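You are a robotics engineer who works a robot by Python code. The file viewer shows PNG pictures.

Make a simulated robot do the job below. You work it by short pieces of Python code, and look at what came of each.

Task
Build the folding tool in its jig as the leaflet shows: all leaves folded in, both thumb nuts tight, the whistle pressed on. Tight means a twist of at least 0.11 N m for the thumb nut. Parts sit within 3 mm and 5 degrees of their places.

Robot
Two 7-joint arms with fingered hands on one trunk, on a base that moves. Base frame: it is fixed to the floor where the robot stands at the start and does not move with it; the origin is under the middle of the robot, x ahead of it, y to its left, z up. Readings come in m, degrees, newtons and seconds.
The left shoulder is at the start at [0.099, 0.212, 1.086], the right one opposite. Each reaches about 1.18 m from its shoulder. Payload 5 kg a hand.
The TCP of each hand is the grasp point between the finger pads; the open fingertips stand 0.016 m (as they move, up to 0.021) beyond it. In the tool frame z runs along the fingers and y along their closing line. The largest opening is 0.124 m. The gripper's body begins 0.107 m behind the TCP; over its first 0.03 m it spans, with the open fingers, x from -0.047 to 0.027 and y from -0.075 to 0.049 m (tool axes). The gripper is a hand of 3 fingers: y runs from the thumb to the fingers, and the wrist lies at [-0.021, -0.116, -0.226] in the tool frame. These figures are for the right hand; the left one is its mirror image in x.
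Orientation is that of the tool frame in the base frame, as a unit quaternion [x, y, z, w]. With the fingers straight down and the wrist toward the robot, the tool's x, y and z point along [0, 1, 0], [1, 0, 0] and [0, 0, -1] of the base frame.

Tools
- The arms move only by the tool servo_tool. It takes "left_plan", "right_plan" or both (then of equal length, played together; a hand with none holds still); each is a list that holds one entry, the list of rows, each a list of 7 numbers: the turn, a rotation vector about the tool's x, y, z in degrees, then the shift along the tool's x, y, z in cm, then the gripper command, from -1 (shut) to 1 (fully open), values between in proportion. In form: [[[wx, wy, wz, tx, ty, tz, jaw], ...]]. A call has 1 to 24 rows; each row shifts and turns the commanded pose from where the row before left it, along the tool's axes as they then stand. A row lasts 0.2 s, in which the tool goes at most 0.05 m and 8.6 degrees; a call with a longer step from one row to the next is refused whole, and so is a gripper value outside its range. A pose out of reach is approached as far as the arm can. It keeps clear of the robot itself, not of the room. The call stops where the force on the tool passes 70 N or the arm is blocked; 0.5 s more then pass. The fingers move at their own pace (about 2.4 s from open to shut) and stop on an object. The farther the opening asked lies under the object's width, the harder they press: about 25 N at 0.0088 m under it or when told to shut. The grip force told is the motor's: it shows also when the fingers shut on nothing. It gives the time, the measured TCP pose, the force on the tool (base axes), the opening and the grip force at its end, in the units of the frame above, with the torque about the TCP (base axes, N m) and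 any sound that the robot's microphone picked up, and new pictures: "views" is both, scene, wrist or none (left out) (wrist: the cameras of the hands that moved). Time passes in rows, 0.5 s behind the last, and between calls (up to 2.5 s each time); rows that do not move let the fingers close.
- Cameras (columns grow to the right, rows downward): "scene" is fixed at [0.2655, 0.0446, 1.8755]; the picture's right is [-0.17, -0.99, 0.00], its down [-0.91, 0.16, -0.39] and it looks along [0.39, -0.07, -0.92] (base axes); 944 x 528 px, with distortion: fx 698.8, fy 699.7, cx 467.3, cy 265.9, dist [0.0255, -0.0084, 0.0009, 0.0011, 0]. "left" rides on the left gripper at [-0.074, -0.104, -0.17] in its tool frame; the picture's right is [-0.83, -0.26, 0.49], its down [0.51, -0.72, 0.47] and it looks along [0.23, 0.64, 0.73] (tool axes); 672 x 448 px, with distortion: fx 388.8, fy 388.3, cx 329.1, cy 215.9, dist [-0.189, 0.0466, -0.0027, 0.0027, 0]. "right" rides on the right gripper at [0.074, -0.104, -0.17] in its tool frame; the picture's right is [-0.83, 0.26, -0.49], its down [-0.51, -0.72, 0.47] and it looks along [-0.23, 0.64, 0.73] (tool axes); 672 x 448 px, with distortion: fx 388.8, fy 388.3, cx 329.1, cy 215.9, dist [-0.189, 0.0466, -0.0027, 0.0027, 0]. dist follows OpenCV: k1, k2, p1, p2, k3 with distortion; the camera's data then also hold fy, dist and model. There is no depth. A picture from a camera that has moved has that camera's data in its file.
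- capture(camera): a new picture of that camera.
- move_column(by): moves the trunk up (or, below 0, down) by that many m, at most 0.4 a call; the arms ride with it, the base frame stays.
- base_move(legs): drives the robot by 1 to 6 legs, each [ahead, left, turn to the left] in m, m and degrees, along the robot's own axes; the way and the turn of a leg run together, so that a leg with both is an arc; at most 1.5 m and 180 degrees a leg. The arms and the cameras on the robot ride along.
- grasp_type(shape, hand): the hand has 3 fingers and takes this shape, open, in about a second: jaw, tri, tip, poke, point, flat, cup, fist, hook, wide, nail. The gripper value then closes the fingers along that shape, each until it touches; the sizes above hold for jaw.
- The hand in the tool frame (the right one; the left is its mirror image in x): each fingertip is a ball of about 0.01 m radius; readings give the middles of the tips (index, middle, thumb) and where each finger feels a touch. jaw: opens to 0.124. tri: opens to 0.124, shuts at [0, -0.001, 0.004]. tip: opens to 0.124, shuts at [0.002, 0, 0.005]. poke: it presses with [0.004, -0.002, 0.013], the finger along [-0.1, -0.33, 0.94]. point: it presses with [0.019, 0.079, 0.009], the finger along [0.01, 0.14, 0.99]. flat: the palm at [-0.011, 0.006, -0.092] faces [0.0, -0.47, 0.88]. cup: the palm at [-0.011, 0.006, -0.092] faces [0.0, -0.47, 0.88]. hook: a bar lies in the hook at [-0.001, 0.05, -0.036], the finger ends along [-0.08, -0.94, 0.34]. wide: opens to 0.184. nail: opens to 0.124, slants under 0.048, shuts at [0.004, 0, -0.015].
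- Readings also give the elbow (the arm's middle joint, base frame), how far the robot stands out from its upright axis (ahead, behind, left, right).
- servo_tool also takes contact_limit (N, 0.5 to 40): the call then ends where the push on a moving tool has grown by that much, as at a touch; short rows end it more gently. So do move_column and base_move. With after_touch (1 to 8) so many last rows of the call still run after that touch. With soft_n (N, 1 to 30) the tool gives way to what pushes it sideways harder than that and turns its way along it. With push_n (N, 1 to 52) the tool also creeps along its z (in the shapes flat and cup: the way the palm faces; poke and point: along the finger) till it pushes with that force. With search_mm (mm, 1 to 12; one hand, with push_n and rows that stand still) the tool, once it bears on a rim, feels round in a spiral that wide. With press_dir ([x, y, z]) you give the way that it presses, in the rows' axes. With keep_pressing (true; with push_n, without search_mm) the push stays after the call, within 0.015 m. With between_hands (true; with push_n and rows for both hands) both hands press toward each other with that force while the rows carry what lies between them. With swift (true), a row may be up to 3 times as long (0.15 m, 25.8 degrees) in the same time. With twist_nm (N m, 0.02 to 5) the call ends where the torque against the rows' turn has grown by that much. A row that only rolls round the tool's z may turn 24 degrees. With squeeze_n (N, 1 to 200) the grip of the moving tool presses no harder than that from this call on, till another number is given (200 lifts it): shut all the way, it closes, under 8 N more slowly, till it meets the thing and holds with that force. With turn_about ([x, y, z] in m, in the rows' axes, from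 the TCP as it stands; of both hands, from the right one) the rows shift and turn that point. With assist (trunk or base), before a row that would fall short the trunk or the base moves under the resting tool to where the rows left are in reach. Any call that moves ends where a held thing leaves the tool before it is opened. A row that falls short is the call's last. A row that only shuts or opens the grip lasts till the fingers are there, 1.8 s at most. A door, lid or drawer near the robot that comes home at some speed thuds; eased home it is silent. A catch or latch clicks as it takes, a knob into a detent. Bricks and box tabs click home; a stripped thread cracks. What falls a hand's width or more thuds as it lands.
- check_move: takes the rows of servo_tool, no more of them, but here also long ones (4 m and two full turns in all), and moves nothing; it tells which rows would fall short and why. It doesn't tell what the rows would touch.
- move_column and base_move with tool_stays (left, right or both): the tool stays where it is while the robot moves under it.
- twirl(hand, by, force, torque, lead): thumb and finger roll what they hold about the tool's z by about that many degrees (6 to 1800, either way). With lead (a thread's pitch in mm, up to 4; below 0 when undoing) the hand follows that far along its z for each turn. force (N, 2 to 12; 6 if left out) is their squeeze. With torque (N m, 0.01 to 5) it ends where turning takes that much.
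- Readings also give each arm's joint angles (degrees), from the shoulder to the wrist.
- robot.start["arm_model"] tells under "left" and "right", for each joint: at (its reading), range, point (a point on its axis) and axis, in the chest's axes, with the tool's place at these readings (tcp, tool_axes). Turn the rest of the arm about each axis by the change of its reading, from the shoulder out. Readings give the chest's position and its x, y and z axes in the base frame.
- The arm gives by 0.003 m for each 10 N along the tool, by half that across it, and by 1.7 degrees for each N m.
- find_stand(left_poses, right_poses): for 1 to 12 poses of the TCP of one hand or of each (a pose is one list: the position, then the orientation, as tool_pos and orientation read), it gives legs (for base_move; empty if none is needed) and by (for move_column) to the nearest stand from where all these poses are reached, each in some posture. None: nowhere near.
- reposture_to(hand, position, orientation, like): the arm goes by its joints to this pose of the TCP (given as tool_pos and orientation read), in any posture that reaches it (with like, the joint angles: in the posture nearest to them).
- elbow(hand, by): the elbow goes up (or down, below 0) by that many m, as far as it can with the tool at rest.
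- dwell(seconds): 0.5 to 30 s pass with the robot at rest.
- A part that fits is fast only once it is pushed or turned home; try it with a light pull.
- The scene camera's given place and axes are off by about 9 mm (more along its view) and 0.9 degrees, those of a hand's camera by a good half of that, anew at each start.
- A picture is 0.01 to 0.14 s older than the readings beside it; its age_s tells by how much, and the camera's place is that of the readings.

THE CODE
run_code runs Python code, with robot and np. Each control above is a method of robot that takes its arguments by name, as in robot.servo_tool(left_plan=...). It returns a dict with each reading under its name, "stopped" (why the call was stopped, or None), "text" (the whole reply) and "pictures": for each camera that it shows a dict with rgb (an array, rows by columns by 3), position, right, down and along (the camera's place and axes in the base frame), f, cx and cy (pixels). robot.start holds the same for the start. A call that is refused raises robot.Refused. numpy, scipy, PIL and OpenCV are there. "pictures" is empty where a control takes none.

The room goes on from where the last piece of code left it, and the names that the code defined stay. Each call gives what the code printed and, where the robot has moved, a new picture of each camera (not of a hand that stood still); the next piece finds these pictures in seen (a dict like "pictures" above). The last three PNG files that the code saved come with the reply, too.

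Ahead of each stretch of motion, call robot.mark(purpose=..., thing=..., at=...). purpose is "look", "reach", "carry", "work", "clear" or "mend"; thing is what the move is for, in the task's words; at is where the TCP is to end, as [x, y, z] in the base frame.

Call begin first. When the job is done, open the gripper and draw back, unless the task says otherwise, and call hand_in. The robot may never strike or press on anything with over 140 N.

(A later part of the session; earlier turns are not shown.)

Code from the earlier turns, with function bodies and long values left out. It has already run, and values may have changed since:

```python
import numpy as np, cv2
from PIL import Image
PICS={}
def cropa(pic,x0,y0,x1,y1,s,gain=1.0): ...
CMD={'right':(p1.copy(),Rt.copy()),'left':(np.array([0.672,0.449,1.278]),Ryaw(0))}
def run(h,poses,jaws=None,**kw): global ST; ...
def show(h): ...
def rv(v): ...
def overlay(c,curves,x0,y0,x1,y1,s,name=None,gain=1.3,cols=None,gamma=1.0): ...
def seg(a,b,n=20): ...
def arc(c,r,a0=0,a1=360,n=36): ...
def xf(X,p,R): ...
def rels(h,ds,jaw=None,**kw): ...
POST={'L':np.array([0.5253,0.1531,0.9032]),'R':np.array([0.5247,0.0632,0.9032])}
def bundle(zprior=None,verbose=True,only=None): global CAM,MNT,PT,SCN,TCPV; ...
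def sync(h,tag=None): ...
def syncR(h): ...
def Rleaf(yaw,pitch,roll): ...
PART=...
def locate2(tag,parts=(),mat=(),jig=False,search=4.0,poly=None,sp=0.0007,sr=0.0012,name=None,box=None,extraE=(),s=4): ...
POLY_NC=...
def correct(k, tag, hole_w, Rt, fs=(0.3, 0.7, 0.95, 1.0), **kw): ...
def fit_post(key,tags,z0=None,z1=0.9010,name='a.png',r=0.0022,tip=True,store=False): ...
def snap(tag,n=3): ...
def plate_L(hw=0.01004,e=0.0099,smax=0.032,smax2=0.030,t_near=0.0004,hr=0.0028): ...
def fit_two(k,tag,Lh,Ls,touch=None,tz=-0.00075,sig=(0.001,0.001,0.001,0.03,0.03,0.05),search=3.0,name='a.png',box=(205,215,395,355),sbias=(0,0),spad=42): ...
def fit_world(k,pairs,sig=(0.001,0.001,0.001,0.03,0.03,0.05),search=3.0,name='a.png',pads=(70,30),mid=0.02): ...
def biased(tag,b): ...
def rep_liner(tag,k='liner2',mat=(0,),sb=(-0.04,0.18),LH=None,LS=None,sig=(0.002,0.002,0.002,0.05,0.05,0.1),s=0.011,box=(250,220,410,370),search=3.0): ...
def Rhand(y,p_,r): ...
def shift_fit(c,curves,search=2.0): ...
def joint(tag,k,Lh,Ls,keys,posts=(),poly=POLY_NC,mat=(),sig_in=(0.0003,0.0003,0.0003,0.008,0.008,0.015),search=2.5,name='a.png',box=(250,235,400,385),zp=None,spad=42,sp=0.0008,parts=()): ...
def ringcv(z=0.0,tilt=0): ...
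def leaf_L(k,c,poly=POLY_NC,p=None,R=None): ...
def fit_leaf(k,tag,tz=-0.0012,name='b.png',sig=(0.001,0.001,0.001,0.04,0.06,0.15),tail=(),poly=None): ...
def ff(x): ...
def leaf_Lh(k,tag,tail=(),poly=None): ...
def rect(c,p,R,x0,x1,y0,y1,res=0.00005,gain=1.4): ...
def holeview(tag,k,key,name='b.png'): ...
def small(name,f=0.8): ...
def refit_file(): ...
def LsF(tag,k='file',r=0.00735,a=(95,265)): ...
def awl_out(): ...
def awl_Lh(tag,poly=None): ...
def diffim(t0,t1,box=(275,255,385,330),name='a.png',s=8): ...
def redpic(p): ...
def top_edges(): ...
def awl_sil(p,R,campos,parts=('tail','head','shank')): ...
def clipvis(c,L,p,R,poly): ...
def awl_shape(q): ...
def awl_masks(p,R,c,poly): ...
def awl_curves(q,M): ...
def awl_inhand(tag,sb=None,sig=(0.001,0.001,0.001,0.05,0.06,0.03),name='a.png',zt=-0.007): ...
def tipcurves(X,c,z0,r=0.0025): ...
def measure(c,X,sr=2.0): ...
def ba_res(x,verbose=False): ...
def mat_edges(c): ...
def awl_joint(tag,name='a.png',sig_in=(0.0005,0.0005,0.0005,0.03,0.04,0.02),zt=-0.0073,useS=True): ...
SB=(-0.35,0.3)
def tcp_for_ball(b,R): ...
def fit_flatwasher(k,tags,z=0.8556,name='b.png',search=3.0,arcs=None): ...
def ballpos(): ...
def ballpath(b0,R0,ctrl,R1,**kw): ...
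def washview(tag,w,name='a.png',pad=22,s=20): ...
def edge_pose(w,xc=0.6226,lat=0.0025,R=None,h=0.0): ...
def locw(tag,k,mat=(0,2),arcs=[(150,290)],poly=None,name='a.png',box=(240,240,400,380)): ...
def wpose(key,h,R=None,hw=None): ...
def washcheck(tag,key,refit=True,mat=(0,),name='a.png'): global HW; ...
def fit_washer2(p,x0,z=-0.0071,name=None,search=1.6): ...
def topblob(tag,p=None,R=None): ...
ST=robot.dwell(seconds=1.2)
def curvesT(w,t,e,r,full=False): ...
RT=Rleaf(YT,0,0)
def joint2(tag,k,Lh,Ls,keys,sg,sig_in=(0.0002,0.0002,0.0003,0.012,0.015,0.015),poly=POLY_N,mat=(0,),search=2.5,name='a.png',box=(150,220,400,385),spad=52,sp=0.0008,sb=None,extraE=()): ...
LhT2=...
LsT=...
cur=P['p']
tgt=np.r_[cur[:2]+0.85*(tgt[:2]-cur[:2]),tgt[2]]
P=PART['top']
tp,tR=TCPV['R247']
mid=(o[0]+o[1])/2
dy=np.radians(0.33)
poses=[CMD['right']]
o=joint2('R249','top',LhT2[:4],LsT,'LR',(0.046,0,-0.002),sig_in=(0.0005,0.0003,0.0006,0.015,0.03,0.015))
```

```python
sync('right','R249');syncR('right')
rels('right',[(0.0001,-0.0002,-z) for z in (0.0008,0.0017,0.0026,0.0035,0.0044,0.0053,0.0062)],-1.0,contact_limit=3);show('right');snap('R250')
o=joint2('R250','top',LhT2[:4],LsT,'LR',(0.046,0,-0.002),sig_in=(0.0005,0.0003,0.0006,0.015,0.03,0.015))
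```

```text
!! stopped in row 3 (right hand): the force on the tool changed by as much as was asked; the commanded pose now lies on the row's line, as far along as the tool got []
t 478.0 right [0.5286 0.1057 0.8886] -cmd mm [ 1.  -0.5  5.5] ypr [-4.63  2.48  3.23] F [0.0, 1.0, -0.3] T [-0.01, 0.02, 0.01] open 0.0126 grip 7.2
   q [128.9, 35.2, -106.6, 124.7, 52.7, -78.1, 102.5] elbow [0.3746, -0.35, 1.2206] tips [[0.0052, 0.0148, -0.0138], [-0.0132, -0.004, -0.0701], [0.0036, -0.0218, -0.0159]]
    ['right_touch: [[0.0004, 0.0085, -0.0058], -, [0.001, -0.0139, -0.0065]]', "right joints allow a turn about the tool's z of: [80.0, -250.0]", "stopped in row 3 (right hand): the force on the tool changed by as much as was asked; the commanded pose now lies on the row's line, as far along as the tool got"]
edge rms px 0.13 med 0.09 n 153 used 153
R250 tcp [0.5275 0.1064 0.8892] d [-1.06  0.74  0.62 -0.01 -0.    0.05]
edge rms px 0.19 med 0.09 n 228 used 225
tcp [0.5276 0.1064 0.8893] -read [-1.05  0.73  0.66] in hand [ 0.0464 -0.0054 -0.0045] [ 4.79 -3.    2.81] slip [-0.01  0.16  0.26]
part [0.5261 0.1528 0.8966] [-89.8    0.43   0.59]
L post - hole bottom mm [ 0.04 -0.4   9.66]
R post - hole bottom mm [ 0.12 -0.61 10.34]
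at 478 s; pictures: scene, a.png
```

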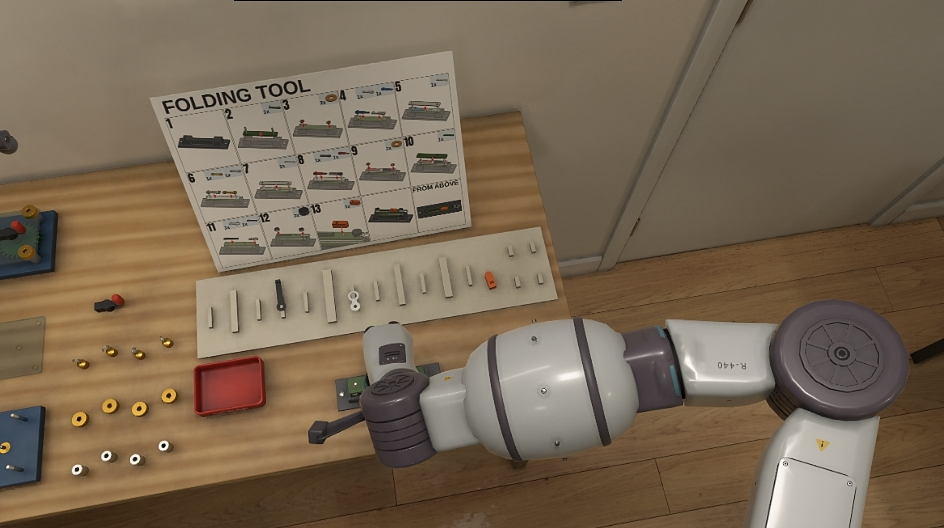

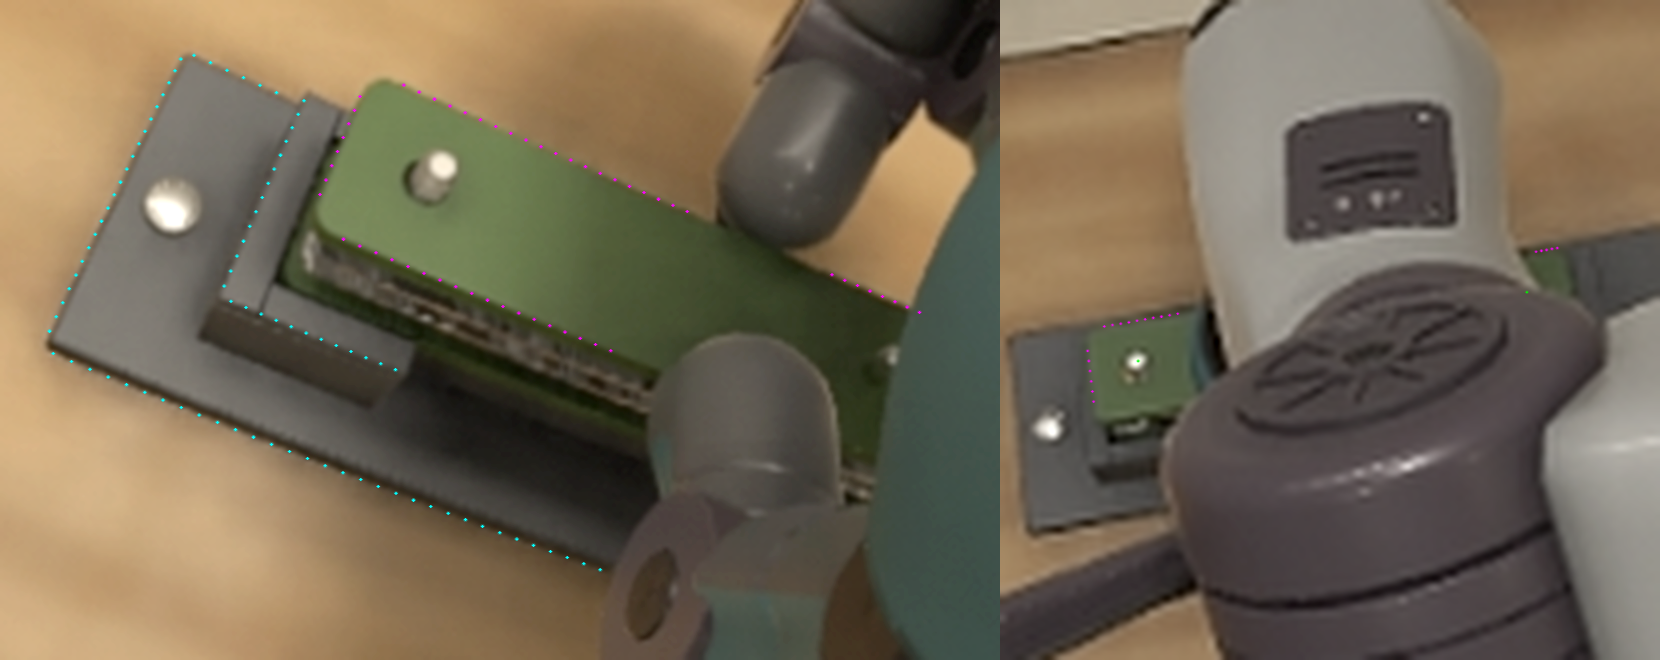

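```python
sync('right','R250');syncR('right')
rels('right',[(0.00005,-0.0003,0),(0.0001,-0.0006,0),(0.0001,-0.0008,0),(0.0001,-0.0009,0),(0.0001,-0.0009,0),(0.0001,-0.0009,0)],-1.0,push_n=1.5);show('right');snap('R251')
o=joint2('R251','top',LhT2[:4],LsT,'LR',(0.046,0,-0.002),sig_in=(0.0005,0.0003,0.0006,0.015,0.03,0.015))
```

```text
t 479.4 right [0.5269 0.1052 0.8897] -cmd mm [-0.8 -0.3  0.4] ypr [-4.63  2.48  3.23] F [-0.2, 1.4, 0.5] T [-0.01, 0.01, 0.0] open 0.0126 grip 7.1
   q [128.8, 35.3, -106.5, 124.7, 52.7, -78.1, 102.4] elbow [0.3756, -0.347, 1.2226] tips [[0.0052, 0.0148, -0.0138], [-0.0132, -0.004, -0.0701], [0.0036, -0.0218, -0.0159]]
    ['left_mean force: [-0.09, 0.25, -0.01]', 'right_mean force: [0.76, 1.16, 1.5]', 'right_touch: [[-0.0002, 0.0091, -0.0054], -, [0.0005, -0.0142, -0.0061]]', "right joints allow a turn about the tool's z of: [80.0, -250.0]"]
edge rms px 0.13 med 0.09 n 153 used 153
R251 tcp [0.5274 0.1058 0.8893] d [ 0.52  0.56 -0.41 -0.03  0.03  0.06]
edge rms px 0.18 med 0.09 n 228 used 224
tcp [0.5274 0.1058 0.8893] -read [ 0.55  0.56 -0.39] in hand [ 0.0463 -0.0055 -0.0047] [ 5.01 -2.57  2.83] slip [-0.09  0.16  0.21]
part [0.526  0.152  0.8968] [-89.58   0.85   0.59]
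L post - hole bottom mm [0.17 0.34 9.49]
R post - hole bottom mm [-0.09  0.13 10.82]
at 479 s; pictures: scene, a.png
```

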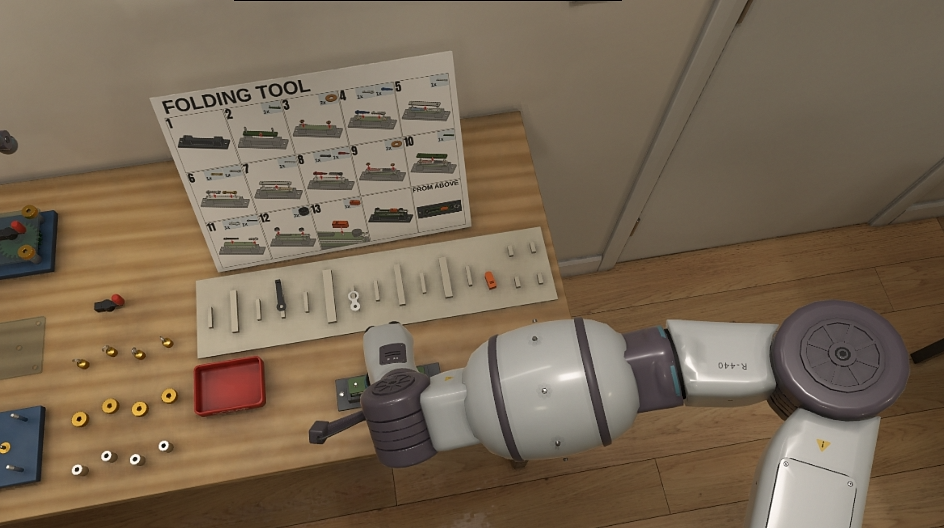

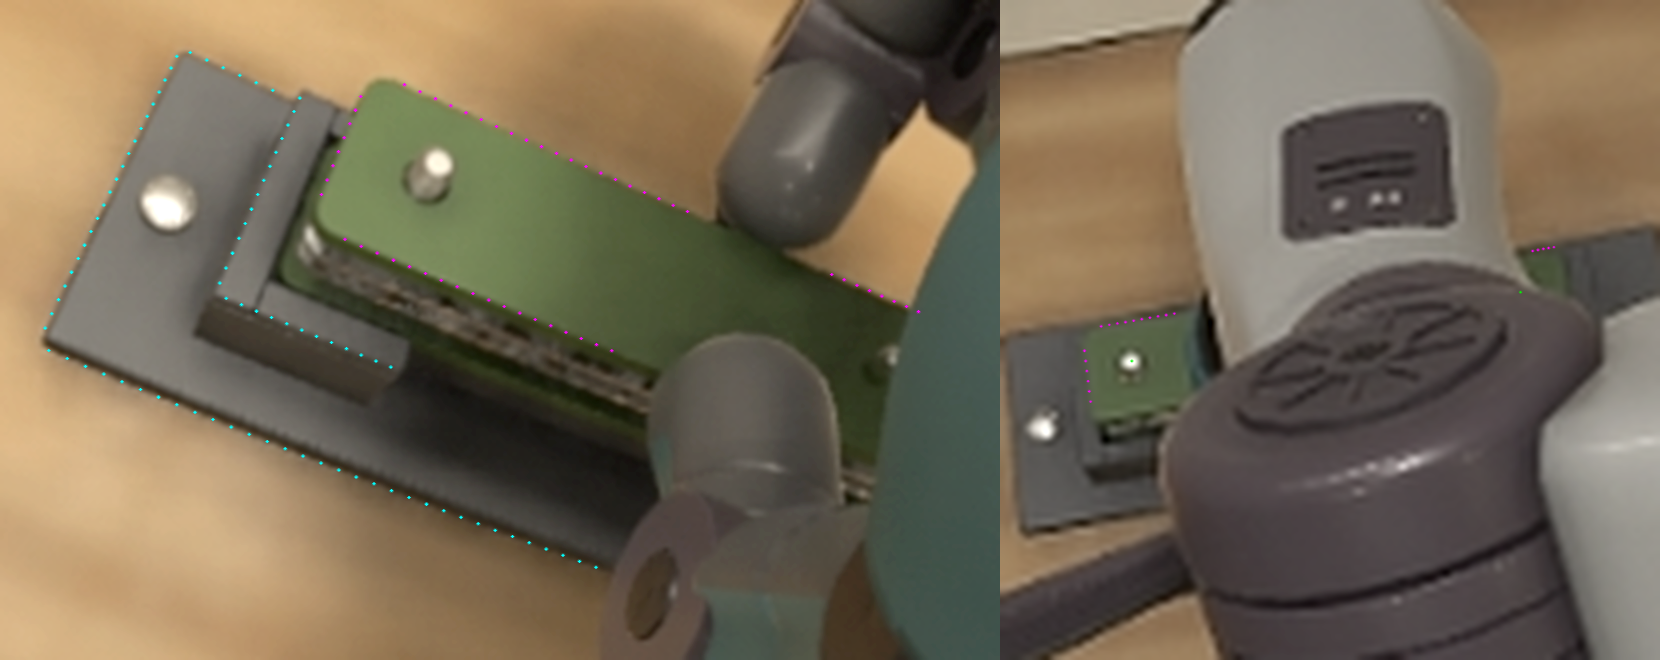

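```python
P=PART['top']
ims=[(255*(cropa(PICS[t],240,246,276,282,16,1.3)/255.)**0.8).astype(np.uint8) for t in ('R248','R250','R251')]
Image.fromarray(np.hstack(ims)).save('a.png')
c=CAM['R251']
print(fit_post('L',['R251'],z0=0.898,name='b.png'),fit_post('L',['R250'],z0=0.898,name=None))
cv=[xf(arc([0,0,0],0.00283),P['p'],P['R']),arc(np.r_[POST['L'][:2],P['p'][2]],0.0024),arc(POST['L'],0.0016)]
overlay(c,cv,240,246,276,282,24,'c.png',gain=1.3,gamma=0.8)
```

```text
edge rms px 0.34 med 0.33 n 33 used 27
L shift mm [-0.34 -0.44  1.58 -0.18]
edge rms px 0.25 med 0.15 n 33 used 26
L shift mm [ 0.    0.7   1.75 -0.16]
[-0.0003 -0.0004  0.0016 -0.0002] [ 0.      0.0007  0.0018 -0.0002]
at 479 s; pictures: a.png, b.png, c.png
```

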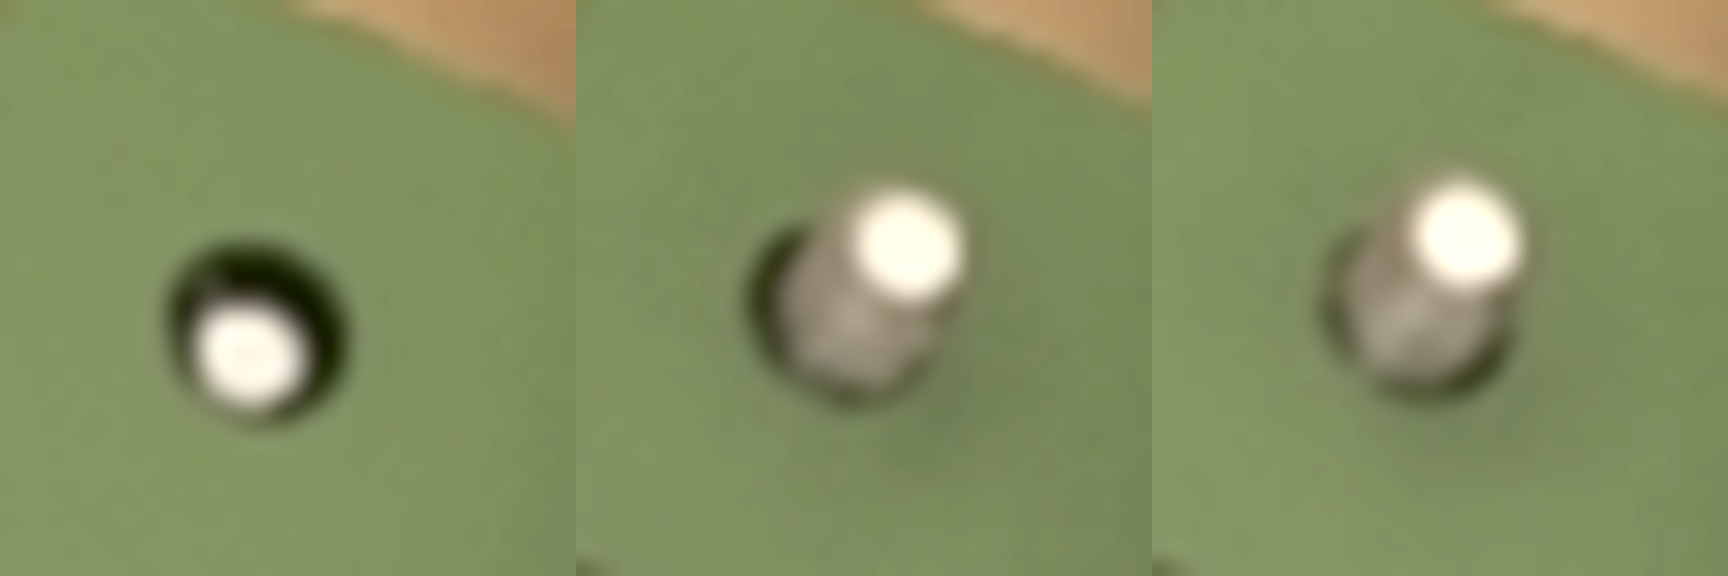

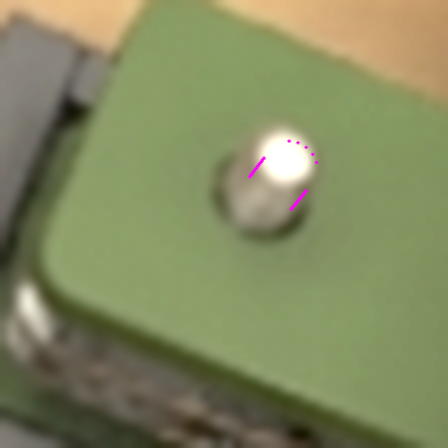

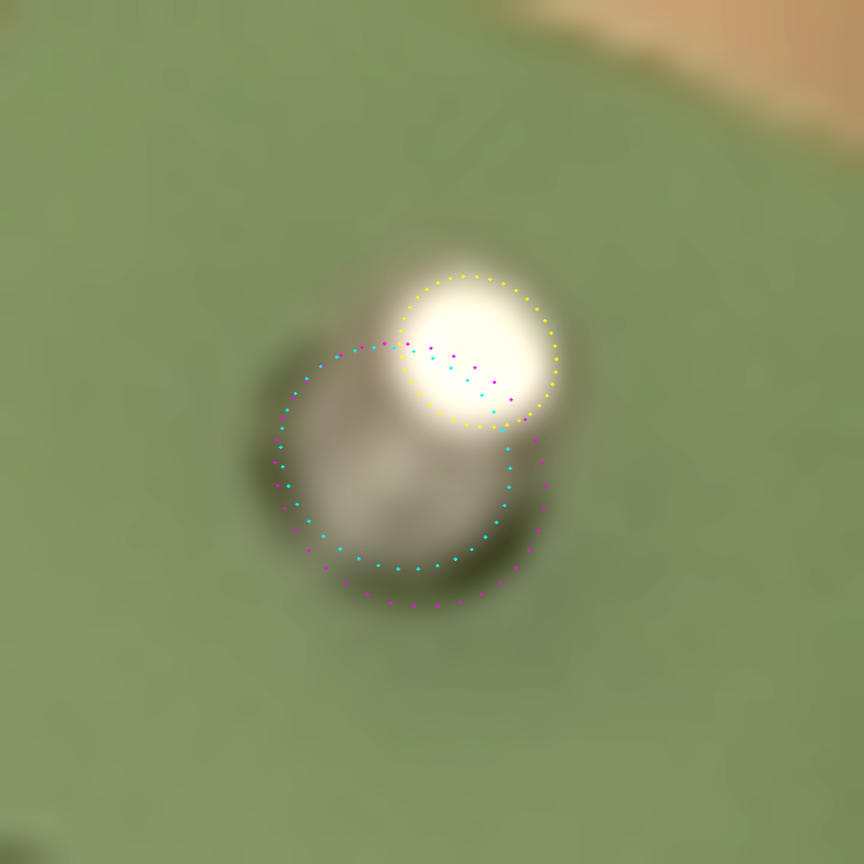

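```python
sync('right','R251');syncR('right')
rels('right',[(0.00015,0.0001,0),(0.0003,0.00025,0),(0.00045,0.0004,0),(0.00055,0.0005,0),(0.0006,0.0006,0),(0.0006,0.0006,0),(0.0006,0.0006,0)],-1.0,push_n=1.2);show('right');snap('R252')
o=joint2('R252','top',LhT2[:4],LsT,'LR',(0.046,0,-0.002),sig_in=(0.0005,0.0003,0.0006,0.015,0.03,0.015))
Image.fromarray(np.hstack([(255*(cropa(PICS[t],240,246,276,282,16,1.3)/255.)**0.8).astype(np.uint8) for t in ('R250','R251','R252')])).save('b.png')
```

```text
t 481.1 right [0.5294 0.106  0.8881] -cmd mm [ 1.4 -0.4 -1.2] ypr [-4.63  2.48  3.23] F [-0.2, 0.3, 0.4] T [-0.01, 0.01, -0.01] open 0.0128 grip 7.2
   q [128.6, 35.2, -106.5, 124.5, 52.4, -78.1, 102.4] elbow [0.3735, -0.3469, 1.2207] tips [[0.0059, 0.0152, -0.0137], [-0.0135, -0.0028, -0.0708], [0.0029, -0.0204, -0.0176]]
    ['left_mean force: [0.09, -0.18, -0.05]', 'right_mean force: [0.19, -0.55, -0.54]', 'right_touch: [[0.0002, 0.0092, -0.0064], -, [0.0002, -0.0129, -0.0054]]', "right joints allow a turn about the tool's z of: [80.0, -250.0]"]
edge rms px 0.13 med 0.07 n 153 used 153
R252 tcp [0.5283 0.1064 0.8877] d [-1.08  0.38 -0.45 -0.01  0.02  0.05]
edge rms px 0.16 med 0.10 n 228 used 227
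tcp [0.5283 0.1064 0.8877] -read [-1.05  0.38 -0.43] in hand [ 0.0467 -0.0043 -0.0033] [ 4.43 -4.33  1.5 ] slip [ 0.32  0.66 -0.04]
part [0.528  0.1529 0.8938] [-90.1   -0.91  -0.77]
L post - hole bottom mm [-1.79 -0.48 12.52]
R post - hole bottom mm [-1.23 -0.69 11.09]
at 481 s; pictures: scene, a.png, b.png
```

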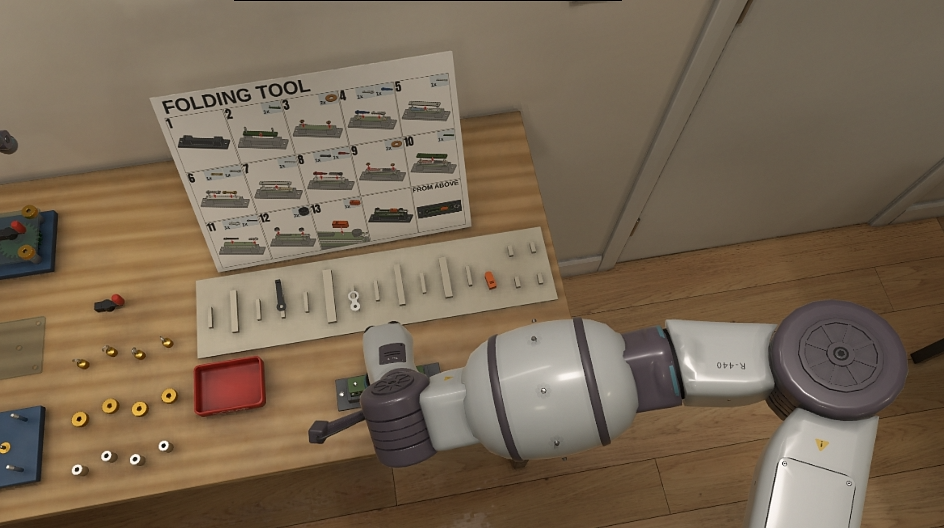

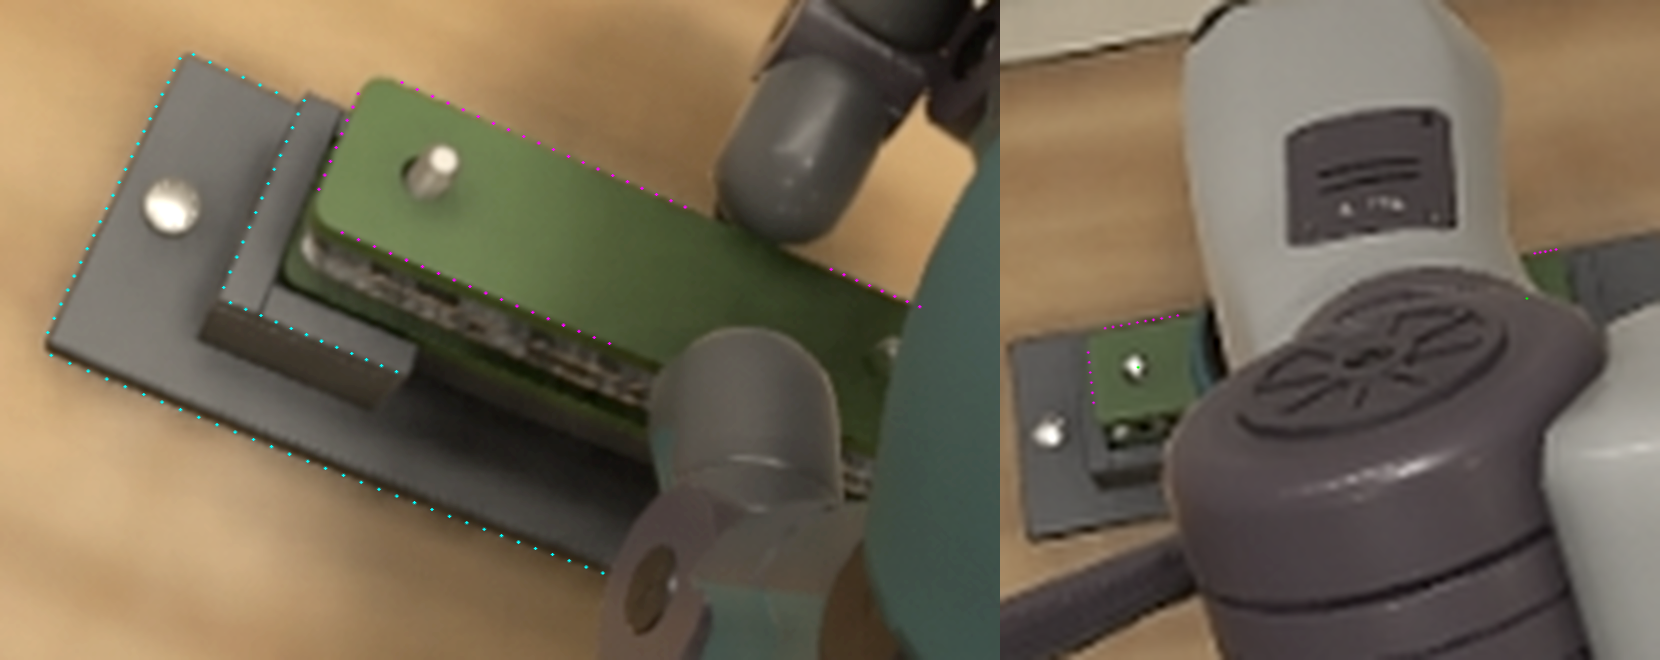

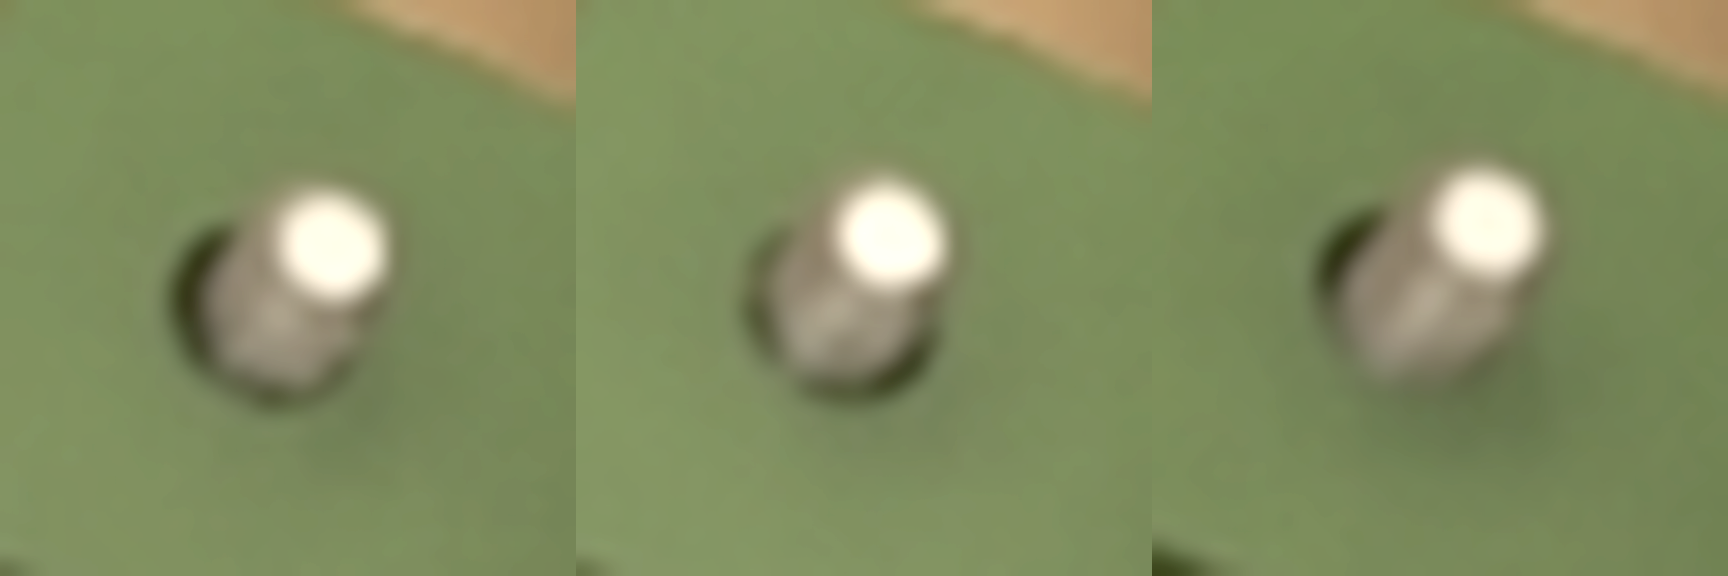

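```python
sync('right','R252');syncR('right')
rels('right',[(-0.0001*min(i+1,4),-0.00005*min(i+1,4),-z) for i,z in enumerate((0.0007,0.0015,0.0023,0.0031,0.0039,0.0047,0.0055))],-1.0,contact_limit=3);show('right');snap('R253')
P=PART['top'];P['tp']=P['tp']+[-0.0002,-0.0007,-0.0009]
o=joint2('R253','top',LhT2[:4],LsT,'LR',(0.046,0,-0.002),sig_in=(0.0005,0.0005,0.0006,0.015,0.03,0.015))
Image.fromarray(np.hstack([(255*(cropa(PICS[t],225,235,305,315,8,1.3)/255.)**0.8).astype(np.uint8) for t in ('R251','R252','R253')])).save('b.png');small('b.png')
```

```text
!! stopped in row 6 (right hand): the force on the tool changed by as much as was asked; the commanded pose now lies on the row's line, as far along as the tool got []
t 482.9 right [0.5295 0.1065 0.8866] -cmd mm [1.6 0.3 4.4] ypr [-4.47  2.4   3.31] F [4.1, 0.0, 4.2] T [0.0, 0.02, 0.02] open 0.0088 grip 6.7
   q [128.4, 35.2, -106.5, 124.5, 52.2, -78.1, 102.5] elbow [0.3752, -0.3495, 1.2182] tips [[0.0055, 0.0111, -0.0149], [-0.0135, -0.0028, -0.0708], [0.0025, -0.0142, -0.0184]]
    ["right joints allow a turn about the tool's z of: [80.0, -250.0]", "stopped in row 6 (right hand): the force on the tool changed by as much as was asked; the commanded pose now lies on the row's line, as far along as the tool got"]
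edge rms px 0.12 med 0.08 n 152 used 150
R253 tcp [0.5289 0.1067 0.8865] d [-0.57  0.18 -0.1   0.02  0.   -0.03]
edge rms px 0.12 med 0.08 n 227 used 172
tcp [0.5289 0.1067 0.8865] -read [-0.56  0.18 -0.11] in hand [ 0.0475 -0.0042 -0.0039] [ 4.07 -4.81  1.56] slip [ 1.04  0.51 -0.08]
part [0.5288 0.154  0.8933] [-90.39  -1.32  -0.6 ]
L post - hole bottom mm [-2.52 -1.55 12.99]
R post - hole bottom mm [-1.51 -1.77 10.92]
at 484 s; pictures: scene, right, a.png, b.png
```

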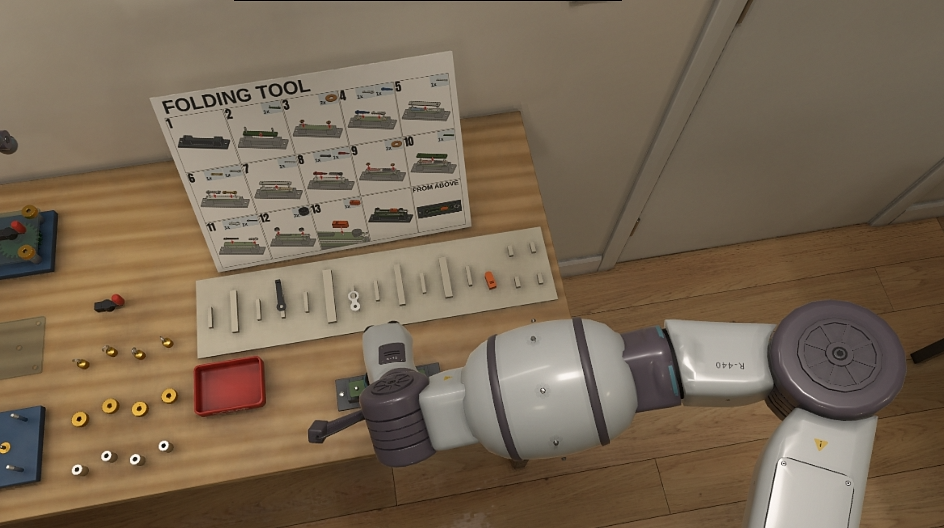

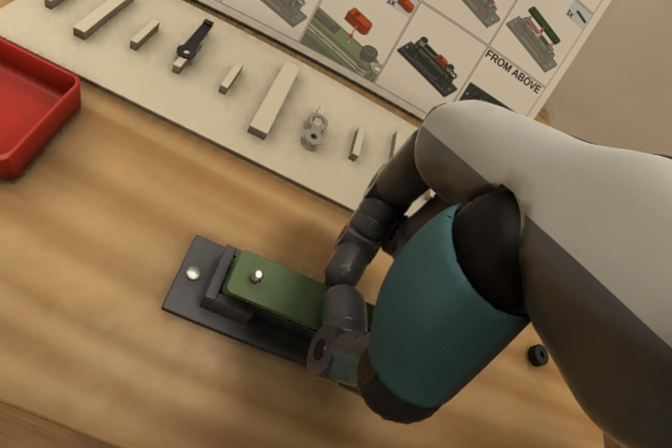

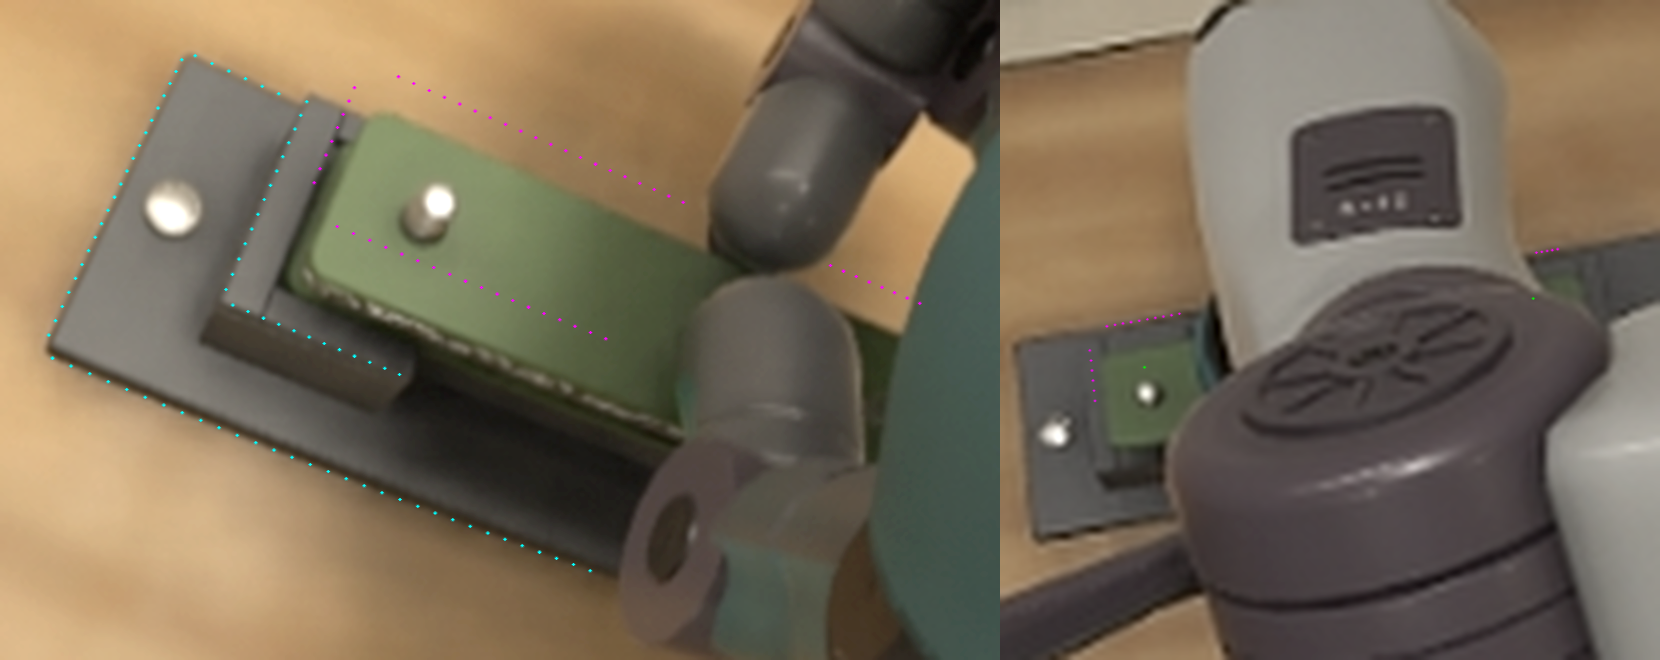

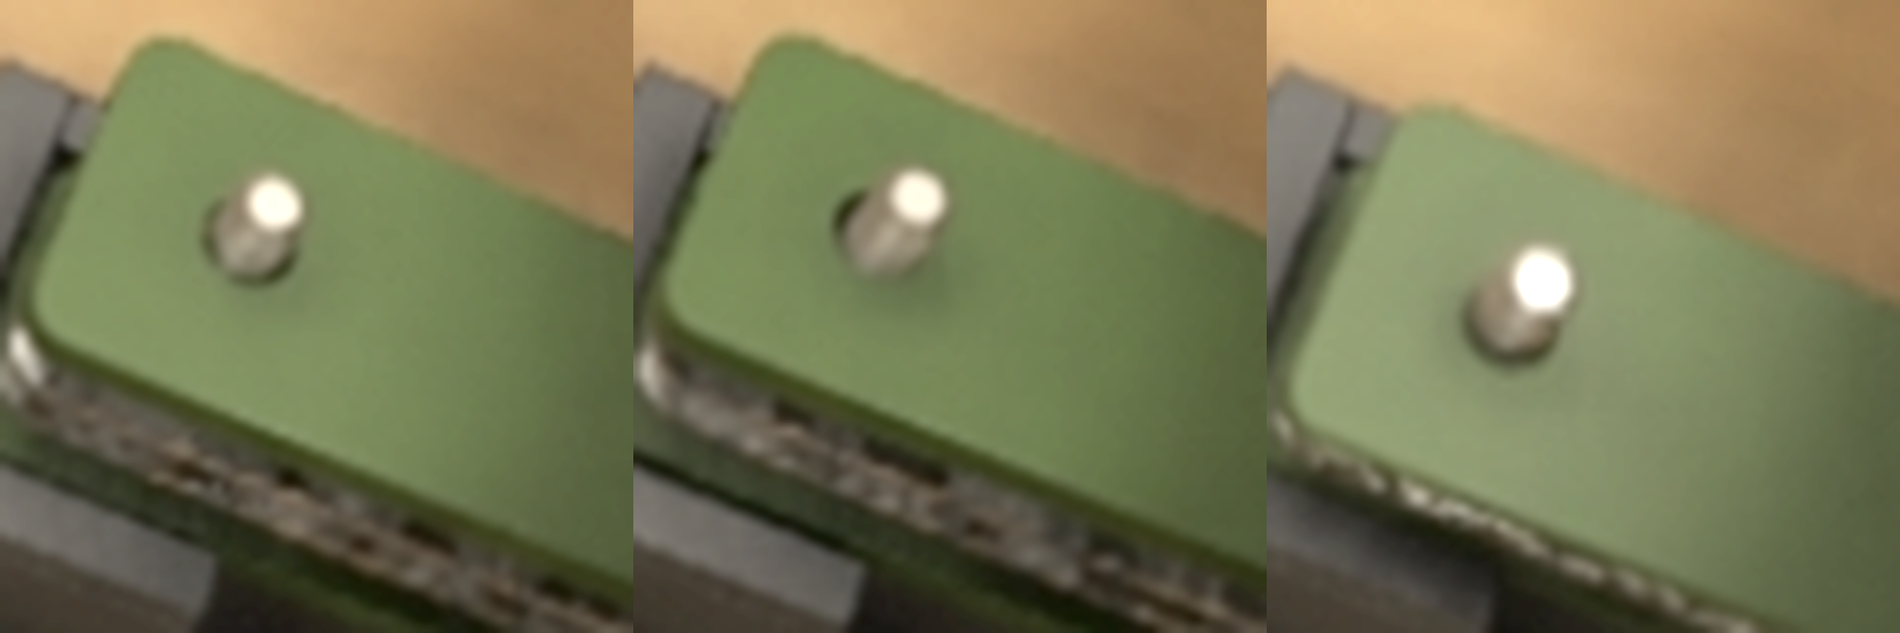

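```python
snap('R254');print(ST['text'])
locate2('R254',mat=(0,),jig=True,poly=POLY_NC+[np.array([(218,240),(380,290),(380,345),(215,300)],float)],search=4.5)
P=PART['top'];P['p']=np.array([0.5225,0.1525,0.8955]);P['R']=Rleaf(np.radians(-90),0,np.radians(10))
L=[seg([-0.007,-0.011,0],[0.033,-0.011,0],18),seg([-0.007,0.011,0],[0.033,0.011,0],20),seg([-0.01146,-0.007,0],[-0.01146,0.007,0],8)]
fit_world('top',[('R254',L),(biased('SR254',SB),[seg([-0.007,-0.011,0],[0.006,-0.011,0],8),seg([-0.007,0.011,0],[0.010,0.011,0],8),seg([-0.01146,-0.006,0],[-0.01146,0.006,0],6)])],sig=(0.003,0.001,0.003,0.03,0.03,0.15),search=4,pads=(85,30),mid=0.02)
tp,tR=TCPV['R254']
for nm,t in (('index nail',(0.004,0.006,-0.0058)),('thumb nail',(0.002,-0.0075,-0.0058))):
    X=tp+tR@t;print(nm,X,np.round(P['R'].T@(X-P['p'])*1000,1))
Image.fromarray((255*(cropa(PICS['R254'],150,215,400,390,6,1.4)/255.)**0.7).astype(np.uint8)).save('b.png')
```

```text
t: 482.9
left_tool_pos: [0.6714, 0.4507, 1.2783]
left_orientation: [0.707, 0.707, -0.001, -0.001]
left_contact_force: [0.3, -0.4, 0.9]
left_ft_torque: [0.02, 0.0, 0.0]
left_opening: 0.1238
left_gripper_force: 0.1
left_shape: jaw
left_fingertips: [[-0.0089, 0.0707, 0.0047], [0.0155, 0.0717, 0.0049], [-0.0003, -0.0722, 0.0017]]
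left_joint angles: [110.5, 38.6, -25.7, 92.4, 51.7, -115.4, 23.9]
left_elbow: [0.3464, 0.6093, 1.1393]
right_tool_pos: [0.5295, 0.1065, 0.8866]
right_orientation: [0.734, 0.678, 0.007, -0.035]
right_contact_force: [4.1, 0.0, 4.2]
right_ft_torque: [0.0, 0.02, 0.02]
right_opening: 0.0088
right_gripper_force: 6.7
right_shape: nail
right_fingertips: [[0.0055, 0.0111, -0.0149], [-0.0135, -0.0028, -0.0708], [0.0025, -0.0142, -0.0184]]
right_joint angles: [128.4, 35.2, -106.5, 124.5, 52.2, -78.1, 102.5]
right_elbow: [0.3752, -0.3495, 1.2182]
right joints allow a turn about the tool's z of: [80.0, -250.0]
trunk travel left (down, up): [-0.373, 0.191]
robot x, y, heading: [-0.1163, 0.1124, 0.0]
stands out: [0.884, 0.279, 0.592, 0.543]
chest position: [-0.0506, 0.1109, 1.1896]
chest axes: [[0.8539, 0.0001, -0.5204], [-0.0001, 1.0, 0.0], [0.5204, 0.0001, 0.8539]]
stopped in row 6 (right hand): the force on the tool changed by as much as was asked; the commanded pose now lies on the row's line, as far along as the tool got
edge rms px 0.10 med 0.08 n 145 used 145
R254 tcp [0.5274 0.1066 0.8864] d [-2.08  0.1  -0.18  0.03  0.01 -0.02]
edge rms px 0.27 med 0.15 n 68 used 54
top [0.5247 0.154  0.8933] ypr [-90.03   0.38  15.44]
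index nail [0.5339 0.1098 0.8922] [44.2  8.7 -3.3]
thumb nail [0.5203 0.1088 0.8926] [45.2 -4.3  0.8]
at 487 s; pictures: a.png, b.png
```

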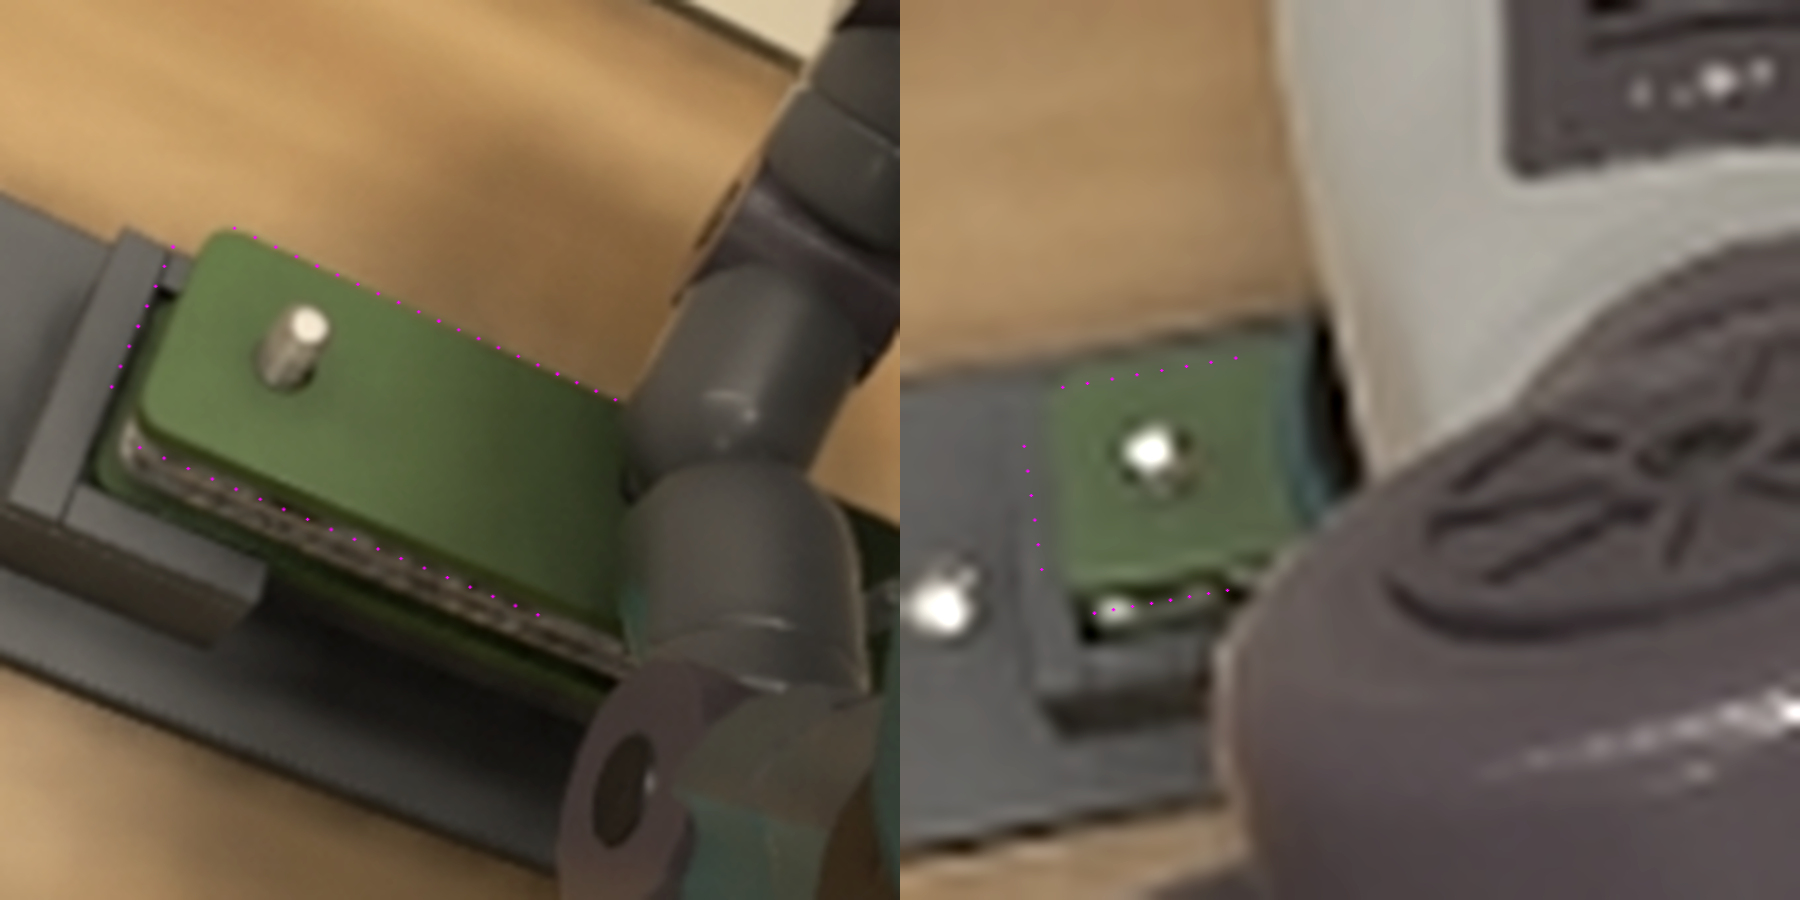

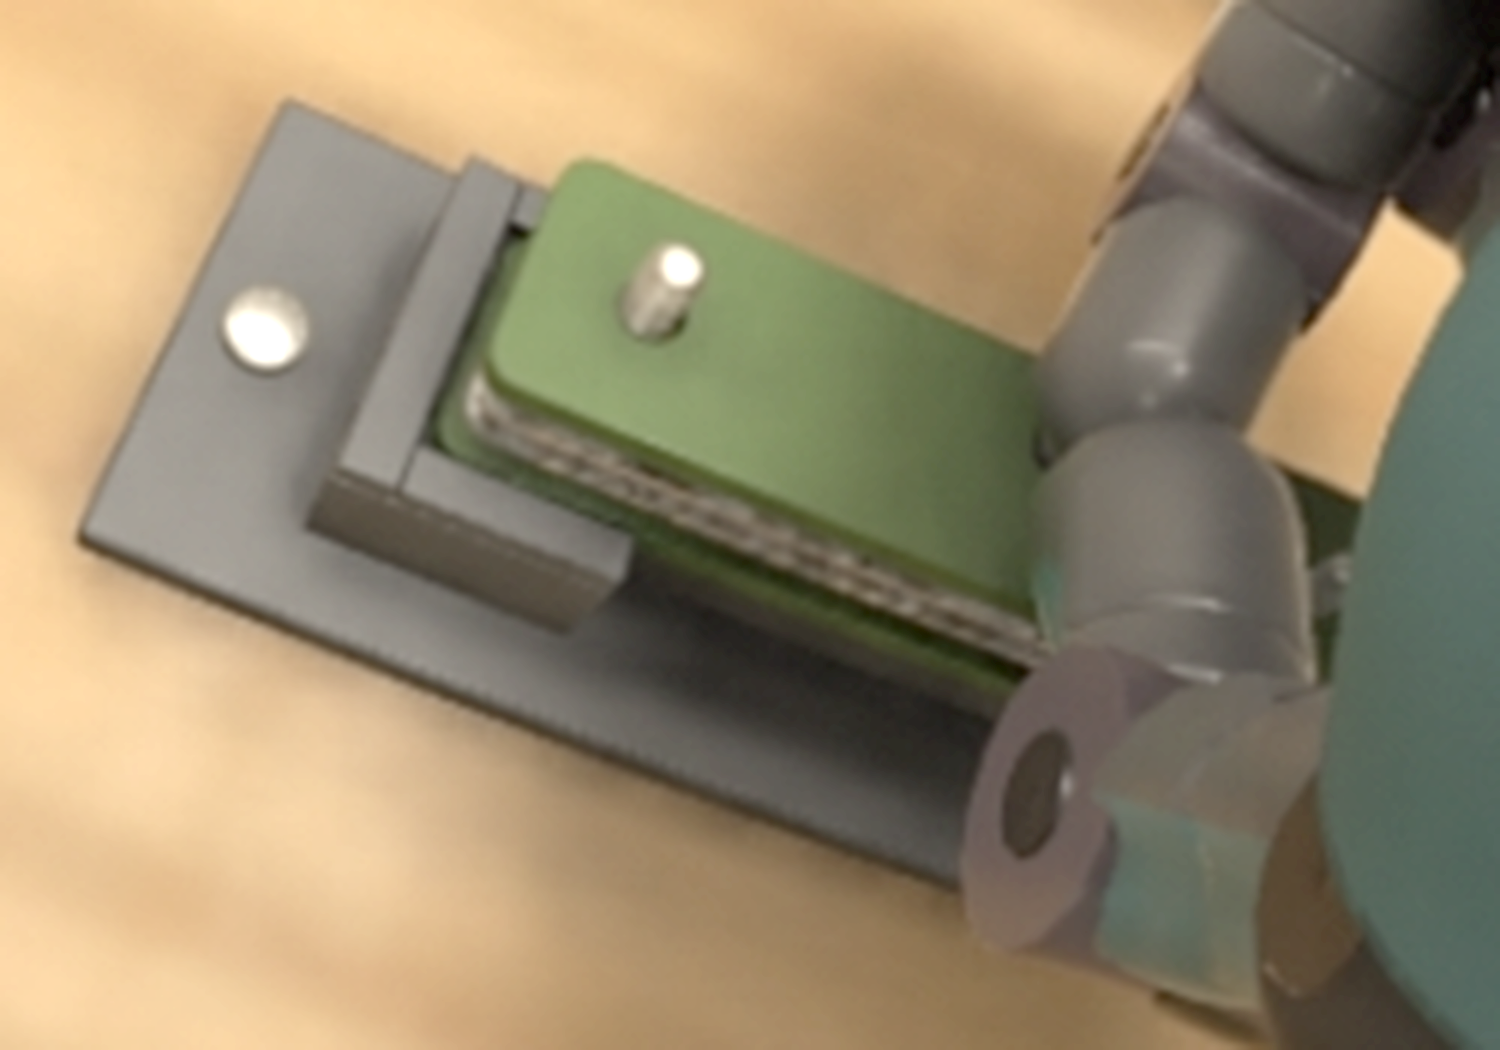

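```python
p=PICS['R254'];p['tp']=np.array([0.5275,0.1066,0.8864])
locate2('R254',mat=(0,),jig=True,poly=POLY_NC+[np.array([(218,240),(380,290),(380,345),(215,300)],float)],search=4.5,sp=0.002)
P=PART['top'];P['p']=np.array([0.5262,0.1524,0.8928]);P['R']=Rleaf(np.radians(-90),0,0)
L=[seg([-0.007,-0.011,0],[0.033,-0.011,0],18),seg([-0.007,0.011,0],[0.03,0.011,0],20),seg([0.06,0.011,0],[0.068,0.011,0],5),seg([-0.01146,-0.007,0],[-0.01146,0.007,0],8)]
fit_world('top',[('R254',L),(biased('SR254',SB),[seg([-0.007,-0.011,0],[0.006,-0.011,0],8),seg([-0.007,0.011,0],[0.010,0.011,0],8),seg([-0.01146,-0.006,0],[-0.01146,0.006,0],6)])],sig=(0.001,0.001,0.002,0.02,0.03,0.03),search=3,pads=(85,30),mid=0.02)
cv=[arc(POST['L'],0.0016),arc(np.r_[POST['L'][:2],P['p'][2]],0.0024),xf(arc([0,0,0],0.00283),P['p'],P['R'])]
overlay(CAM['R254'],cv,240,246,280,286,22,'c.png',gain=1.3,gamma=0.8)
```

```text
edge rms px 0.10 med 0.08 n 132 used 132
R254 tcp [0.5274 0.1066 0.8864] d [-0.12  0.01  0.01  0.02 -0.01 -0.03]
edge rms px 0.17 med 0.06 n 73 used 61
top [0.5266 0.154  0.8924] ypr [-89.99   0.61  -0.64]
at 487 s; pictures: a.png, c.png
```

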